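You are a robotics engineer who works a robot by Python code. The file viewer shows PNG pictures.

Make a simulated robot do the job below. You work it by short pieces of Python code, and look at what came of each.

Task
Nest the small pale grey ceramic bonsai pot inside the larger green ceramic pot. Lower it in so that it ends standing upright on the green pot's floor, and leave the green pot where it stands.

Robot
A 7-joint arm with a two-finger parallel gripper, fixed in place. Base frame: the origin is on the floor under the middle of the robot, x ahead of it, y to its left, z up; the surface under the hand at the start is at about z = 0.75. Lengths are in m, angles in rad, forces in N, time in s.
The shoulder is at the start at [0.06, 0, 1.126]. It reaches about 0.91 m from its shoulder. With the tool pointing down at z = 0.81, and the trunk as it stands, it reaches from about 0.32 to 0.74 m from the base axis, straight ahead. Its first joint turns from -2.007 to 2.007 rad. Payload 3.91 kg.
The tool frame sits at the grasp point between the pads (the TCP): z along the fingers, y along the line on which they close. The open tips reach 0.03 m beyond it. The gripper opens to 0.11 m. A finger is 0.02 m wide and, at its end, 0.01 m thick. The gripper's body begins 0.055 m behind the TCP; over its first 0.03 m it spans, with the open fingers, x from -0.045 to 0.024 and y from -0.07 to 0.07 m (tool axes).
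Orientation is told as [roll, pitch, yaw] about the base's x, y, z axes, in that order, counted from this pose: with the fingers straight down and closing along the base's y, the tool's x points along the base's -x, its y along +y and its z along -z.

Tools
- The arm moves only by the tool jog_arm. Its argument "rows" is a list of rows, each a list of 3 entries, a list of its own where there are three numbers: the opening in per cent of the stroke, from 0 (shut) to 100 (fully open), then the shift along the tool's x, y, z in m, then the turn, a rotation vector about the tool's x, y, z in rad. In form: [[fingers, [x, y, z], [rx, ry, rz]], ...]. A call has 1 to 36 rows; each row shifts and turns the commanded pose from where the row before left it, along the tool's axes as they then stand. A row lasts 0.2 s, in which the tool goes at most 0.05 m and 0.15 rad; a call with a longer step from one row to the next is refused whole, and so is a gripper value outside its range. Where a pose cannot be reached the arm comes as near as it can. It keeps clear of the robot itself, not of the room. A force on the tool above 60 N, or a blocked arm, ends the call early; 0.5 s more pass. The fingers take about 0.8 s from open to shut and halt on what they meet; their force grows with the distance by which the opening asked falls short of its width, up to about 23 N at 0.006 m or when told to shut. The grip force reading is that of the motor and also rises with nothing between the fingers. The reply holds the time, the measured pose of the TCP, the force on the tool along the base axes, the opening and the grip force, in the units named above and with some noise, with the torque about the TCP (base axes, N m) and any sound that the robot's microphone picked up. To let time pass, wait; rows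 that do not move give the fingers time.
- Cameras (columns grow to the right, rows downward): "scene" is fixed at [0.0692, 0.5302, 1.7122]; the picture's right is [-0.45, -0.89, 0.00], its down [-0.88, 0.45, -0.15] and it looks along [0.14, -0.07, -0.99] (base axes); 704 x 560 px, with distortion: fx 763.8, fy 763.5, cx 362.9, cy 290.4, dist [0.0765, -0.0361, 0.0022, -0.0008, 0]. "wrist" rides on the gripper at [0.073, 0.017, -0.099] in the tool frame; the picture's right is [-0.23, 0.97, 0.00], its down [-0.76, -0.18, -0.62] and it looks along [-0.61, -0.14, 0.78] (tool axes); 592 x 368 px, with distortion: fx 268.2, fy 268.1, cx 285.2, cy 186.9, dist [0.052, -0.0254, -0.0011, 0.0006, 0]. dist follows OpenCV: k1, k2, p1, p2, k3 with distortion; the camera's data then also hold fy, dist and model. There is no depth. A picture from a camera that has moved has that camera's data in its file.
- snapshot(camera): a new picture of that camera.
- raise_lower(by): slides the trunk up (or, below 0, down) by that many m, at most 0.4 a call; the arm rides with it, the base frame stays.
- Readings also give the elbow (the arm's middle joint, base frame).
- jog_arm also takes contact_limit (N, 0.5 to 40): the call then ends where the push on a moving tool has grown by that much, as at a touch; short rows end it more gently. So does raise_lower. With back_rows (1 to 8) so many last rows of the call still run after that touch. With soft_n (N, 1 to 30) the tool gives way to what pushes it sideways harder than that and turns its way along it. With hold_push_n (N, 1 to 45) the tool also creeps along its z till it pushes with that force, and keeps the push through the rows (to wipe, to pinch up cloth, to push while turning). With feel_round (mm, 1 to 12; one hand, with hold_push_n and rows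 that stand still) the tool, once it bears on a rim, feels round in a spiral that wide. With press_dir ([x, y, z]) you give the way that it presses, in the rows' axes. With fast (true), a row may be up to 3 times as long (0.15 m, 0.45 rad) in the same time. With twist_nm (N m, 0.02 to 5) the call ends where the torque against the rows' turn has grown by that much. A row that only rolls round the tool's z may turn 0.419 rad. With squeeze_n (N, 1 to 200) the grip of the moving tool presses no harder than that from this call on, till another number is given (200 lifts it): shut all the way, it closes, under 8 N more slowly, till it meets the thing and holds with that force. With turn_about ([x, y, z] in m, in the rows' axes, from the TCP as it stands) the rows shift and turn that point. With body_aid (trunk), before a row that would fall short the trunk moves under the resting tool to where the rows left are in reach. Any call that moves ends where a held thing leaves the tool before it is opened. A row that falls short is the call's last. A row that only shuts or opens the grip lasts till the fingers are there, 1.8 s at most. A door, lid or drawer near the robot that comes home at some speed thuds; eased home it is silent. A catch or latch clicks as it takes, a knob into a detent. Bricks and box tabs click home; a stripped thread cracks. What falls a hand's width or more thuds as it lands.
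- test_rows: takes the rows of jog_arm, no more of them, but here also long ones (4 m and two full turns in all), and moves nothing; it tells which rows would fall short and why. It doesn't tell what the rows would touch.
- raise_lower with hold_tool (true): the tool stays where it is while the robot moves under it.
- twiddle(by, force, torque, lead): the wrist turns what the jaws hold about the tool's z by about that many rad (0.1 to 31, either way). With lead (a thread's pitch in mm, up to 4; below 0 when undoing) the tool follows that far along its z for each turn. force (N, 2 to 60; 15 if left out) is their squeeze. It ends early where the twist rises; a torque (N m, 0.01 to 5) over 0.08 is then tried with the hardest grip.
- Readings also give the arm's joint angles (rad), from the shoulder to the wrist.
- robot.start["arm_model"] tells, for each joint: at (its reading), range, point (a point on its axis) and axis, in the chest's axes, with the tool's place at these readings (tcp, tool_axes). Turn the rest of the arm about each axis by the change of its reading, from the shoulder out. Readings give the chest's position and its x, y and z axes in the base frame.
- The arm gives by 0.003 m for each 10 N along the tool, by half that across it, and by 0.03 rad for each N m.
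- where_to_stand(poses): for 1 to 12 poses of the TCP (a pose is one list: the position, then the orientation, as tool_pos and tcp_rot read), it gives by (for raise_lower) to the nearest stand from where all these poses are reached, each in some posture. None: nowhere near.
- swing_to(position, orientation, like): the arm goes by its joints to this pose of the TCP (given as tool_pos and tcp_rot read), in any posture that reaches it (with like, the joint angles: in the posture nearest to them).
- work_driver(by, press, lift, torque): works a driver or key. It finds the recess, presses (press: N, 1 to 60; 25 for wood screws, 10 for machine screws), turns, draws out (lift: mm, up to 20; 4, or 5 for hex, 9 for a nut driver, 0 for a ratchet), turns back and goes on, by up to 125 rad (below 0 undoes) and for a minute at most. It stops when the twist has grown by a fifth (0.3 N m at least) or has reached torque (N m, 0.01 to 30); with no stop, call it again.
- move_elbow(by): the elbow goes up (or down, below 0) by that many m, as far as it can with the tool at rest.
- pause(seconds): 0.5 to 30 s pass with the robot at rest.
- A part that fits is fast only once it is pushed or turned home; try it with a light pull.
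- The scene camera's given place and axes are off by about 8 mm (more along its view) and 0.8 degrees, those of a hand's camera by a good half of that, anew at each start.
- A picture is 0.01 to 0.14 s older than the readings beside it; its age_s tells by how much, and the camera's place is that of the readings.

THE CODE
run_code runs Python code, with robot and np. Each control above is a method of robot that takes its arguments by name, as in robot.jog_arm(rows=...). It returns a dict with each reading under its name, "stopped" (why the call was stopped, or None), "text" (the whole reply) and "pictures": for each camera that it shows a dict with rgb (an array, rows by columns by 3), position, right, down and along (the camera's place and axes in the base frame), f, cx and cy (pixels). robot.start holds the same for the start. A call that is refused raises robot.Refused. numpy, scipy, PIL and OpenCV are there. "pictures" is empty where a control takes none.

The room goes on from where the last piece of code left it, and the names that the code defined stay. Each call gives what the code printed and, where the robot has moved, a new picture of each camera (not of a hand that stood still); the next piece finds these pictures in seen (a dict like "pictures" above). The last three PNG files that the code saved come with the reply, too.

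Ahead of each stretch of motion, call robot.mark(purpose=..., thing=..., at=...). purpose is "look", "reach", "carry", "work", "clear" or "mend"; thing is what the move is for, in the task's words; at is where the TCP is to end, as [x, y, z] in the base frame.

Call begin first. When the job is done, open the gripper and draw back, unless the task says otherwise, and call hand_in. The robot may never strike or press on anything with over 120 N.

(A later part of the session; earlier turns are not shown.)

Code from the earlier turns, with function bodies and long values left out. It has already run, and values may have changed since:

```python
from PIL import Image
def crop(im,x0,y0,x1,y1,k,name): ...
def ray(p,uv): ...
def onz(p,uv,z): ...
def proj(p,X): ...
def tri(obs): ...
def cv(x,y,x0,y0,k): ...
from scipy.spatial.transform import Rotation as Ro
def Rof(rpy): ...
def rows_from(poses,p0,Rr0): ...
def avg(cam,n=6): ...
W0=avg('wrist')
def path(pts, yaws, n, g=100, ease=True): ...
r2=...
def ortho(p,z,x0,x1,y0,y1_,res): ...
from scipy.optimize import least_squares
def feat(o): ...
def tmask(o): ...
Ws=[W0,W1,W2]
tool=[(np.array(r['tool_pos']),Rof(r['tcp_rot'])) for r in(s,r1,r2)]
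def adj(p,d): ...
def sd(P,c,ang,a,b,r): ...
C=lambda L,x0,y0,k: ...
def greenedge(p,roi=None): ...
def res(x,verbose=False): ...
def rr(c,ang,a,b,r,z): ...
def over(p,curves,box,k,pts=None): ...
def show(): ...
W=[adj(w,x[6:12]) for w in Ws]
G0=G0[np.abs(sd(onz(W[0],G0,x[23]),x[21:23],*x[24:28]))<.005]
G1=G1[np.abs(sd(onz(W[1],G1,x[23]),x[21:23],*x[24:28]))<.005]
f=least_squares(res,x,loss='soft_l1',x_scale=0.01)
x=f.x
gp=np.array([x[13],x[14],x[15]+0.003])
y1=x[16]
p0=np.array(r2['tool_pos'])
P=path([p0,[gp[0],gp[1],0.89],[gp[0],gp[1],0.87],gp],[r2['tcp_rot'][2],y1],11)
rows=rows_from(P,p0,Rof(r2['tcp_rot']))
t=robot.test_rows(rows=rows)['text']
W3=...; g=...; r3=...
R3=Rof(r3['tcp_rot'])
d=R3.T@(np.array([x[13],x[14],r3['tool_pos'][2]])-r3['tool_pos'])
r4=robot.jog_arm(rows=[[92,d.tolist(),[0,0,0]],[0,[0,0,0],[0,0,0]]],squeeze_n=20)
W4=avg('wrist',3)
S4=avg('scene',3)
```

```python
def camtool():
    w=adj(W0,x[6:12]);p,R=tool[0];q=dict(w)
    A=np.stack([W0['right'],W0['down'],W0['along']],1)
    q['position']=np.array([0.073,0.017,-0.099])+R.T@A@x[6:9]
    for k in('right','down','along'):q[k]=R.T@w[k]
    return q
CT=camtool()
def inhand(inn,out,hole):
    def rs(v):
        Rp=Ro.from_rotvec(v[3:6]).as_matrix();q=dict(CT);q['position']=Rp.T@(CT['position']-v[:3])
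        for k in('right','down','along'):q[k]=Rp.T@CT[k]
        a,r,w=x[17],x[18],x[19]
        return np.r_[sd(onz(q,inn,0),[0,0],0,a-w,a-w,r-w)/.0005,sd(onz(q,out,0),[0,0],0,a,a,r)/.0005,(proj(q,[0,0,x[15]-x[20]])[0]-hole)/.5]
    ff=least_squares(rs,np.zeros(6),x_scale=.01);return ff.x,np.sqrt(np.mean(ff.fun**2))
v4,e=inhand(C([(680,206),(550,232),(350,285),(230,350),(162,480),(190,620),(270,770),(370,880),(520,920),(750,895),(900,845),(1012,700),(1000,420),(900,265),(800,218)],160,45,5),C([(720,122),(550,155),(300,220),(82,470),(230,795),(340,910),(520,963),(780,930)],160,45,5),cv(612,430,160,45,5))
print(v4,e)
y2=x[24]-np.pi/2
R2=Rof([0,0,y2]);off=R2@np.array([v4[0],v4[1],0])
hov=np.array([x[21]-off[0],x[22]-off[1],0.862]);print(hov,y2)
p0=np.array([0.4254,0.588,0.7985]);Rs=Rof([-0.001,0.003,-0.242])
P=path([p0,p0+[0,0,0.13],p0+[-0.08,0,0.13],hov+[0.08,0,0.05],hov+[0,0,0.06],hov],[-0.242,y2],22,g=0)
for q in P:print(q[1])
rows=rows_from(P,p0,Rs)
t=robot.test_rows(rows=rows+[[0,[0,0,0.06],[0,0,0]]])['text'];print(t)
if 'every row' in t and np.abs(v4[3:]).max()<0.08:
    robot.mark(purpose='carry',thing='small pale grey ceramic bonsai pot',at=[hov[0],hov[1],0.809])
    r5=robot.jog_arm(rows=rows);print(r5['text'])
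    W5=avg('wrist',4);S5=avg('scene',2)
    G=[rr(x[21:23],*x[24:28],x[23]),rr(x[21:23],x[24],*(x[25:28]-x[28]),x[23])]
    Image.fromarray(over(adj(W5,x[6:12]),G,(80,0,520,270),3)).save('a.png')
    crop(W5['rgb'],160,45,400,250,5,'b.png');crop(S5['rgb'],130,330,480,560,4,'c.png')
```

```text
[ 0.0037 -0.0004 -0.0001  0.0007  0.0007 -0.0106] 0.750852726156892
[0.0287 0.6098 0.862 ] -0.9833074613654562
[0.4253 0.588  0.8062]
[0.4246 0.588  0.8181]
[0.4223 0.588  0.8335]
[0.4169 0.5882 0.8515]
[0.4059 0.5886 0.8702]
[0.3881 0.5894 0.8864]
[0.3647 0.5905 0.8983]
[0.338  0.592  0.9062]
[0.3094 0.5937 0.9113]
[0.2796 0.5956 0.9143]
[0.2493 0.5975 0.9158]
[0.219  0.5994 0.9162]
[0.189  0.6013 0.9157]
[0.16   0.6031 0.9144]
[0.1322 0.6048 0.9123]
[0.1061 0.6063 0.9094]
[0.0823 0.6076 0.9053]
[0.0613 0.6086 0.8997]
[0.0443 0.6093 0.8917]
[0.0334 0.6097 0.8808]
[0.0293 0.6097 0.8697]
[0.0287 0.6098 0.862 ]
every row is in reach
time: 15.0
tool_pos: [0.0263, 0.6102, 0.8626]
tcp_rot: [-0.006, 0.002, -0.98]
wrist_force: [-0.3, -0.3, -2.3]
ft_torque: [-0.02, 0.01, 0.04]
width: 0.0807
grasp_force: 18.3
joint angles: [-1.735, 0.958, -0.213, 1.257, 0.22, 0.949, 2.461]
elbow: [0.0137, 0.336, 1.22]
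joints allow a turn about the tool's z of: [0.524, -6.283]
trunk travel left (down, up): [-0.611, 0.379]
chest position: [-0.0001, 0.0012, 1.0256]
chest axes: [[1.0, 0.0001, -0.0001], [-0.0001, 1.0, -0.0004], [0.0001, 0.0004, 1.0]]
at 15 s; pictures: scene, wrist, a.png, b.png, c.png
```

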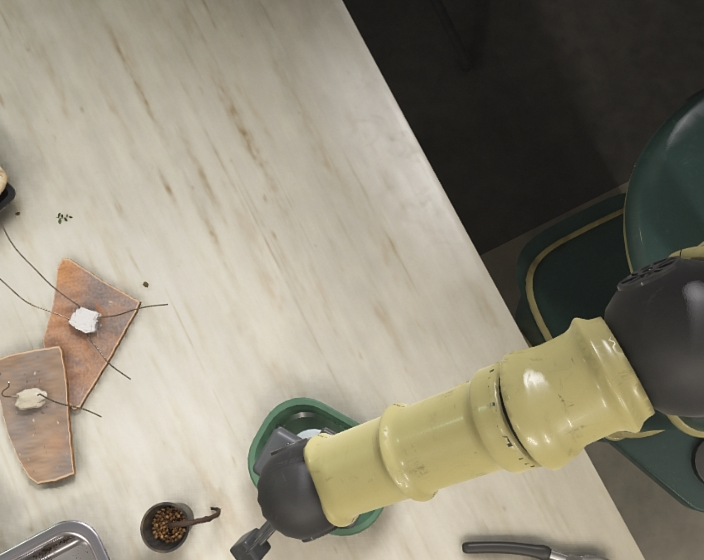

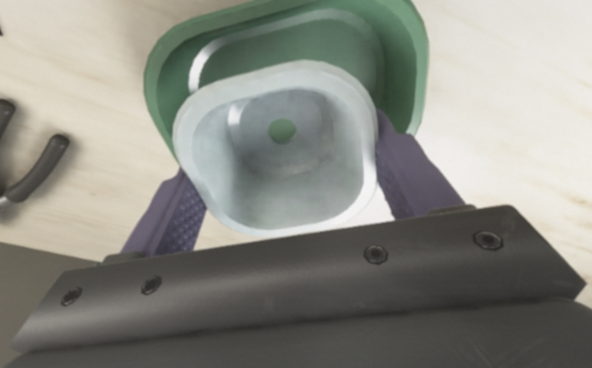

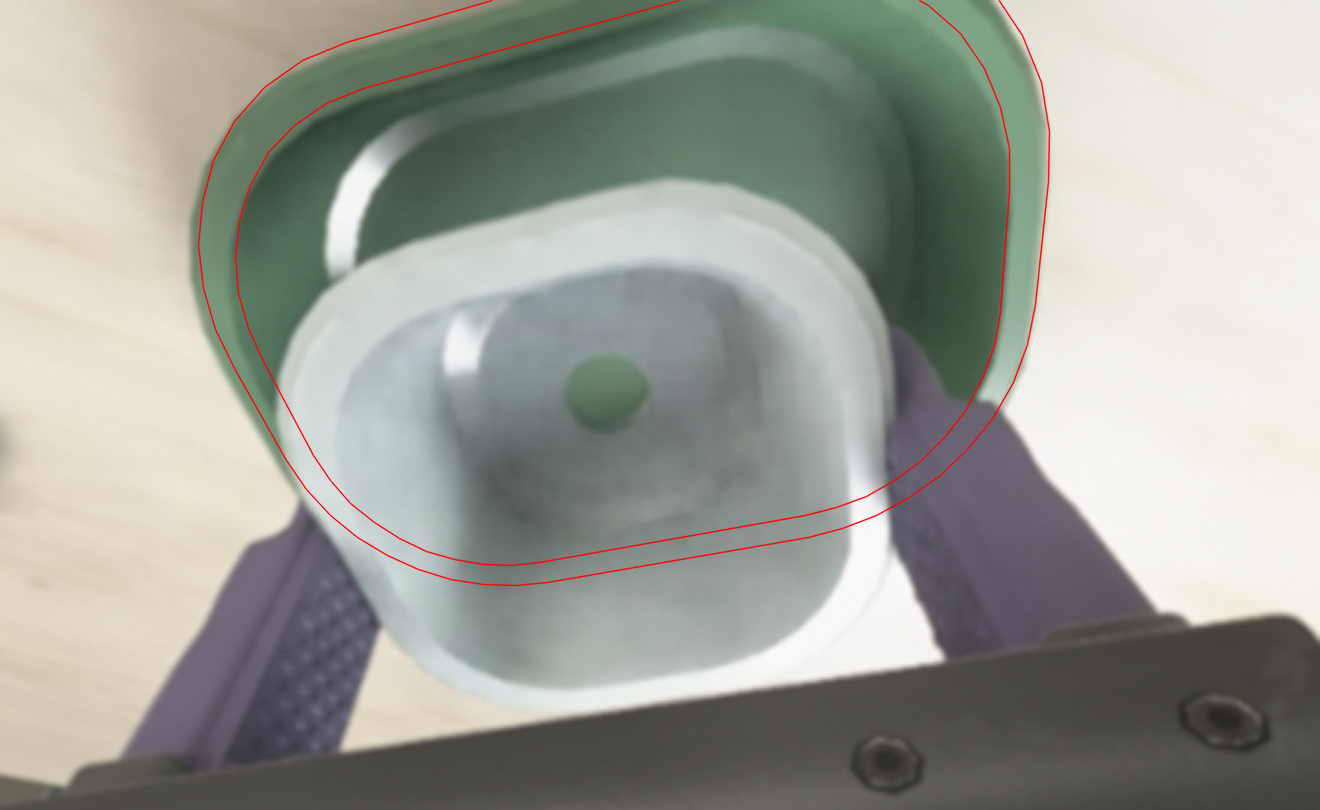

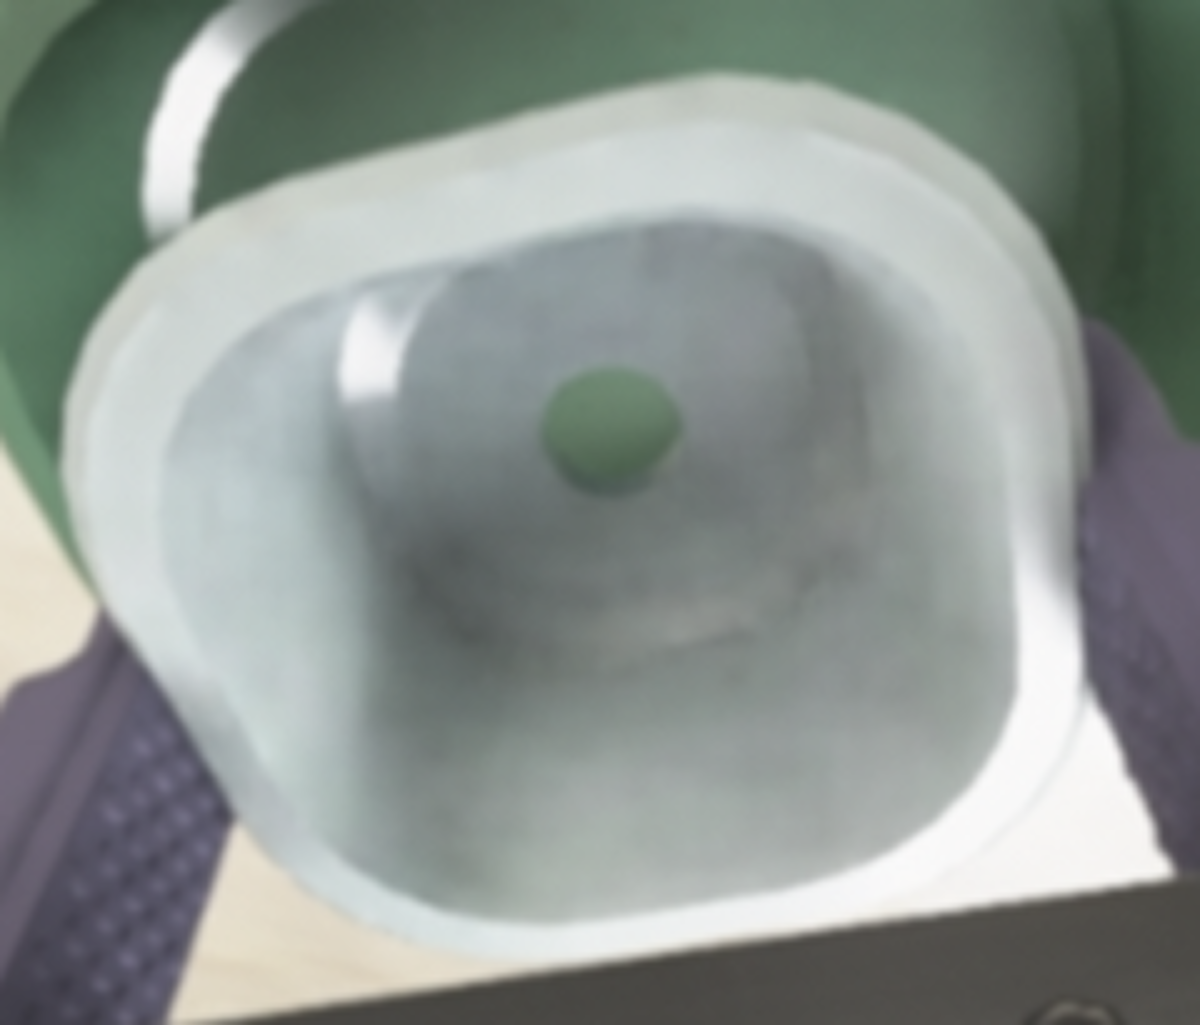

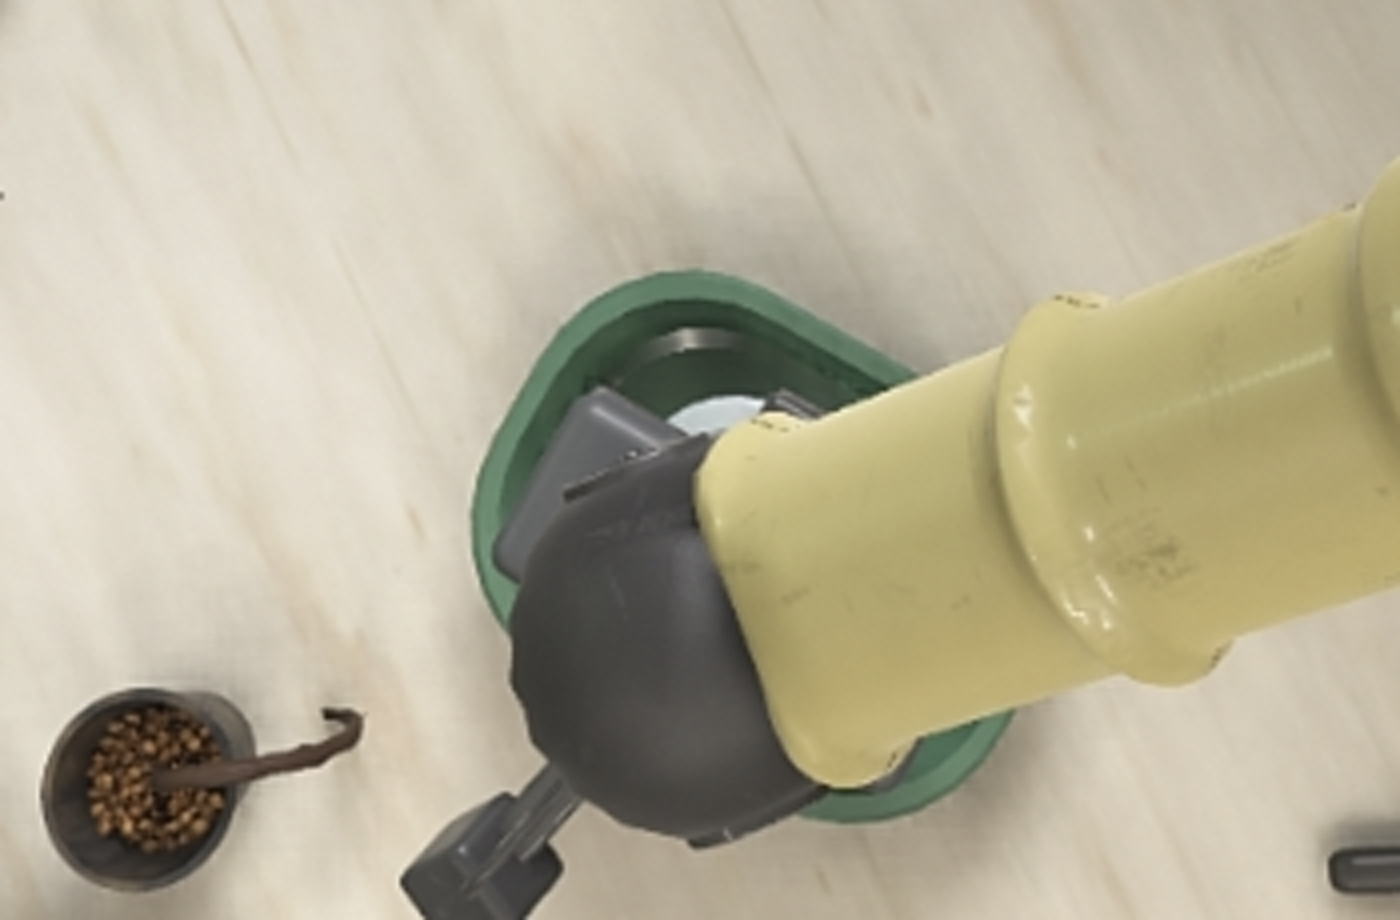

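```python
R5=Rof([-0.003,0.001,-0.982])
steps=[[0.0005,0,-0.01],[0.0005,0,-0.01],[0.0005,0,-0.01],[0,0,-0.01],[0,0,-0.004],[0,0,-0.003]]+[[0,0,-0.002]]*7
r6=robot.jog_arm(rows=[[0,(R5.T@np.array(d)).tolist(),[0,0,0]] for d in steps],contact_limit=3)
print(r6['stopped']);print(r6['text'])
W6=avg('wrist',3)
Image.fromarray(over(adj(W6,x[6:12]),G,(60,0,540,270),3)).save('a.png')
```

```text
stopped in row 11: the force on the tool changed by as much as was asked; the commanded pose now lies on the row's line, as far along as the tool got
time: 18.6
tool_pos: [0.0298, 0.6093, 0.8091]
tcp_rot: [-0.004, 0.003, -0.978]
wrist_force: [-0.1, 0.5, -1.1]
ft_torque: [0.02, 0.03, 0.02]
width: 0.0807
grasp_force: 18.3
joint angles: [-1.724, 1.038, -0.199, 1.271, 0.236, 0.855, 2.447]
elbow: [0.0132, 0.3492, 1.1917]
joints allow a turn about the tool's z of: [0.698, -6.283]
trunk travel left (down, up): [-0.611, 0.379]
chest position: [-0.0001, 0.0011, 1.0255]
chest axes: [[1.0, 0.0001, -0.0001], [-0.0001, 1.0, -0.0003], [0.0001, 0.0003, 1.0]]
stopped in row 11: the force on the tool changed by as much as was asked; the commanded pose now lies on the row's line, as far along as the tool got
at 19 s; pictures: scene, wrist, a.png
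```

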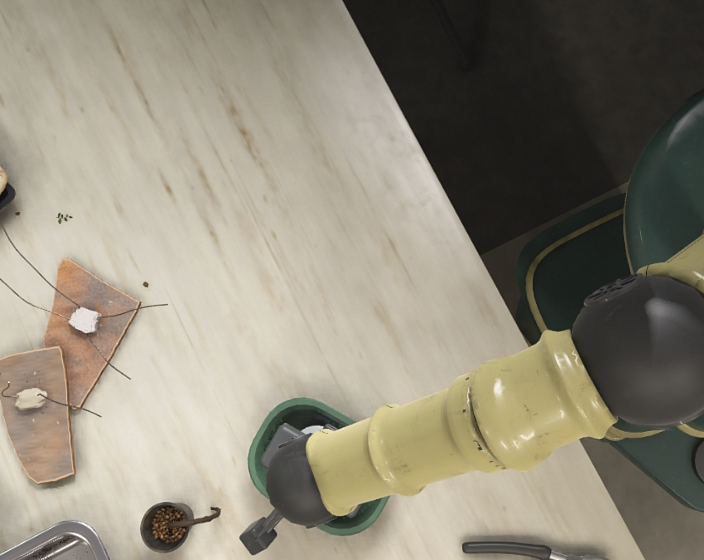

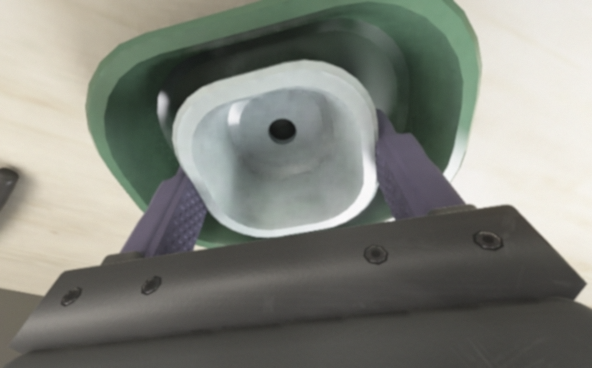

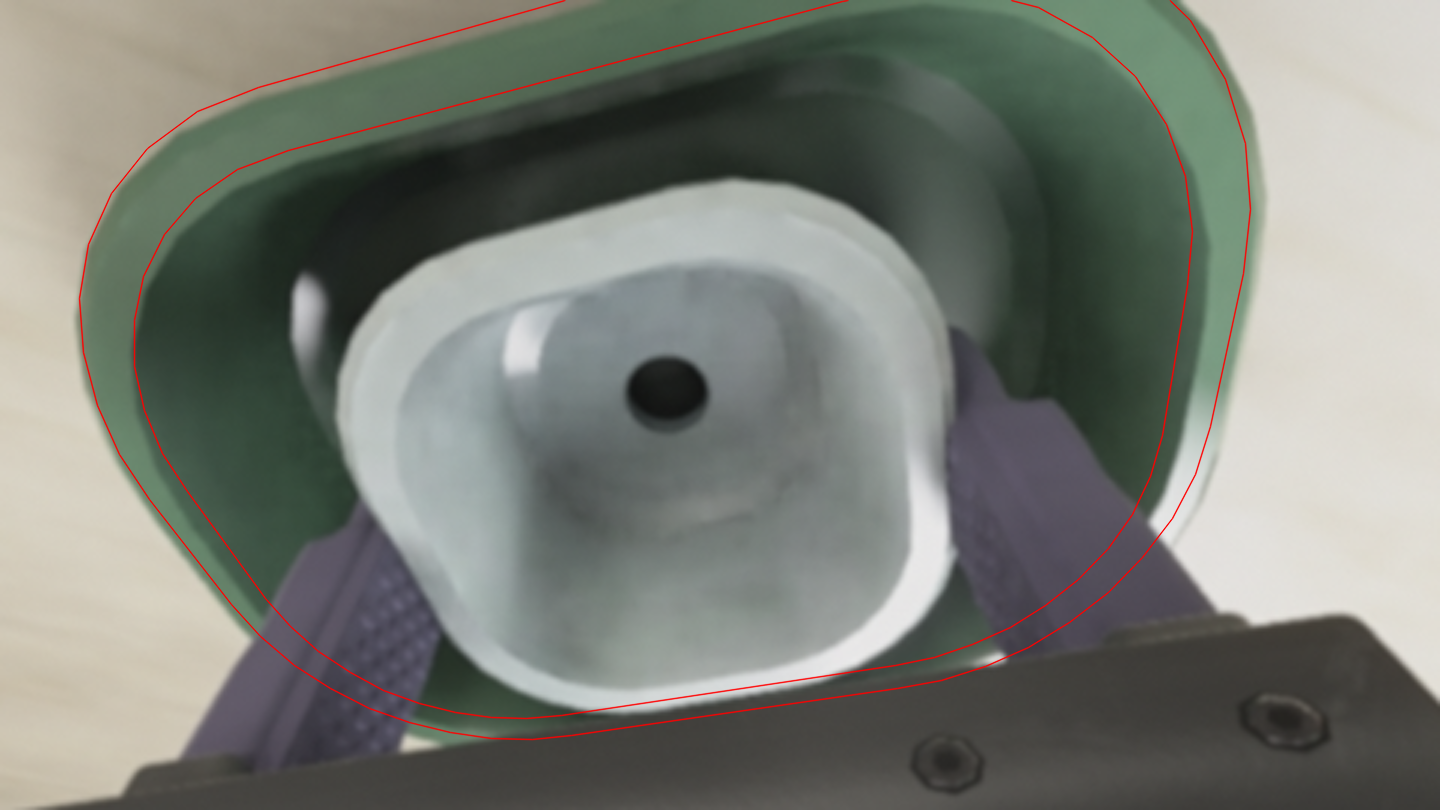

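```python
p0=np.array(r6['tool_pos']);R6=Rof([0,0,-0.98]);end=np.array([0.05,0.48,0.95])
P=path([p0,p0+[0,0,0.10],p0+[0,0,0.13],p0+[0,0,0.14],end],[-0.98,-0.98],11,g=90)
for q in P:print(q[1])
rows=[[90,[0,0,0],[0,0,0]],[90,[0,0,0],[0,0,0]]]+rows_from(P,p0,R6)
t=robot.test_rows(rows=rows)['text'];print(t)
if 'every row' in t:
    robot.mark(purpose='clear',thing='small pale grey ceramic bonsai pot',at=end.tolist())
    r7=robot.jog_arm(rows=rows);print(r7['text'])
    S7=avg('scene',3)
    zr=x[15]+x[29]-x[12]
    g2=[rr(x[21:23],x[24],x[17],x[17],x[18],zr),rr(x[21:23],0,.007,.007,.007,zr-(x[15]-x[20]))]
    Image.fromarray(over(adj(S7,x[:6]),G[:1]+g2,(230,380,410,550),5)).save('a.png')
```

```text
[0.0298 0.6093 0.819 ]
[0.0298 0.6093 0.8365]
[0.0298 0.6092 0.8599]
[0.0299 0.6087 0.8874]
[0.0305 0.6051 0.9171]
[0.0334 0.586  0.9397]
[0.0379 0.5572 0.9466]
[0.0422 0.5301 0.9488]
[0.0458 0.5071 0.9496]
[0.0485 0.4898 0.9499]
[0.05 0.48 0.95]
every row is in reach
time: 21.8
tool_pos: [0.0504, 0.4803, 0.9495]
tcp_rot: [-0.003, 0.003, -0.978]
wrist_force: [-0.7, -0.7, -0.5]
ft_torque: [-0.01, 0.02, 0.02]
width: 0.0991
grasp_force: 0.2
joint angles: [-1.721, 0.534, -0.187, 1.799, 0.138, 0.819, 2.445]
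elbow: [0.0319, 0.2256, 1.3422]
joints allow a turn about the tool's z of: [0.698, -6.283]
trunk travel left (down, up): [-0.611, 0.379]
chest position: [-0.0, 0.0009, 1.0252]
chest axes: [[1.0, 0.0001, -0.0002], [-0.0001, 1.0, 0.0], [0.0002, 0.0, 1.0]]
at 22 s; pictures: scene, wrist, a.png
```

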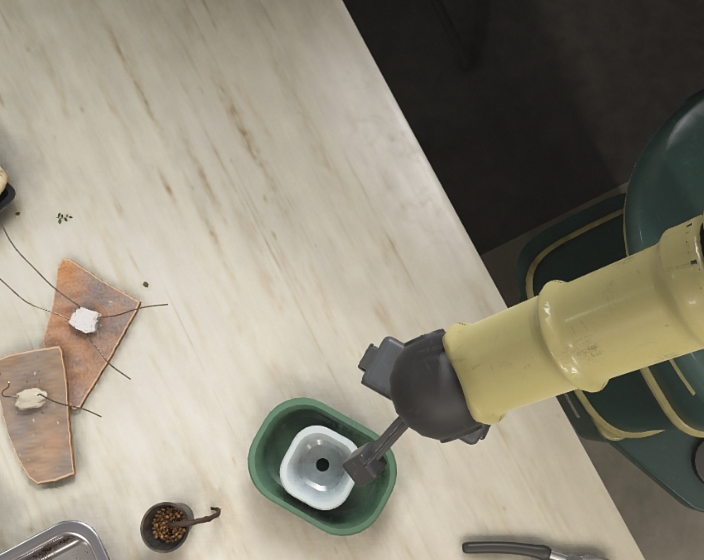

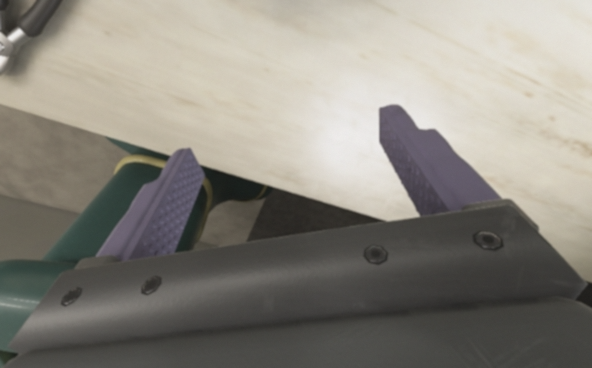

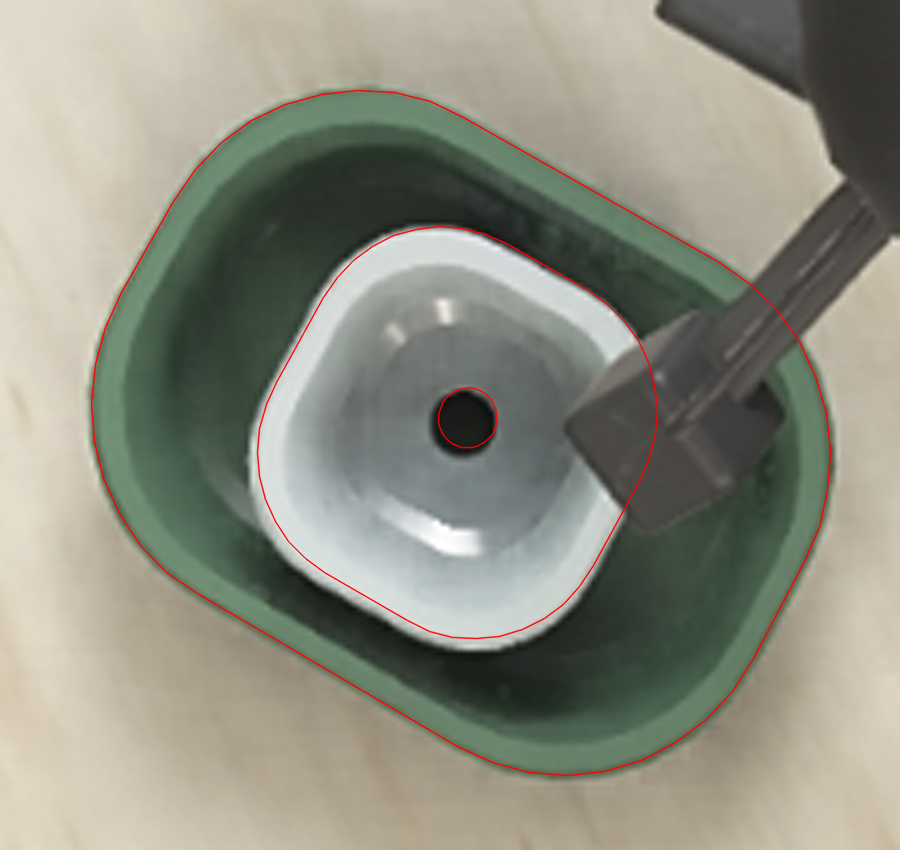

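Request:
hand_in()

```text
Handed in.
```

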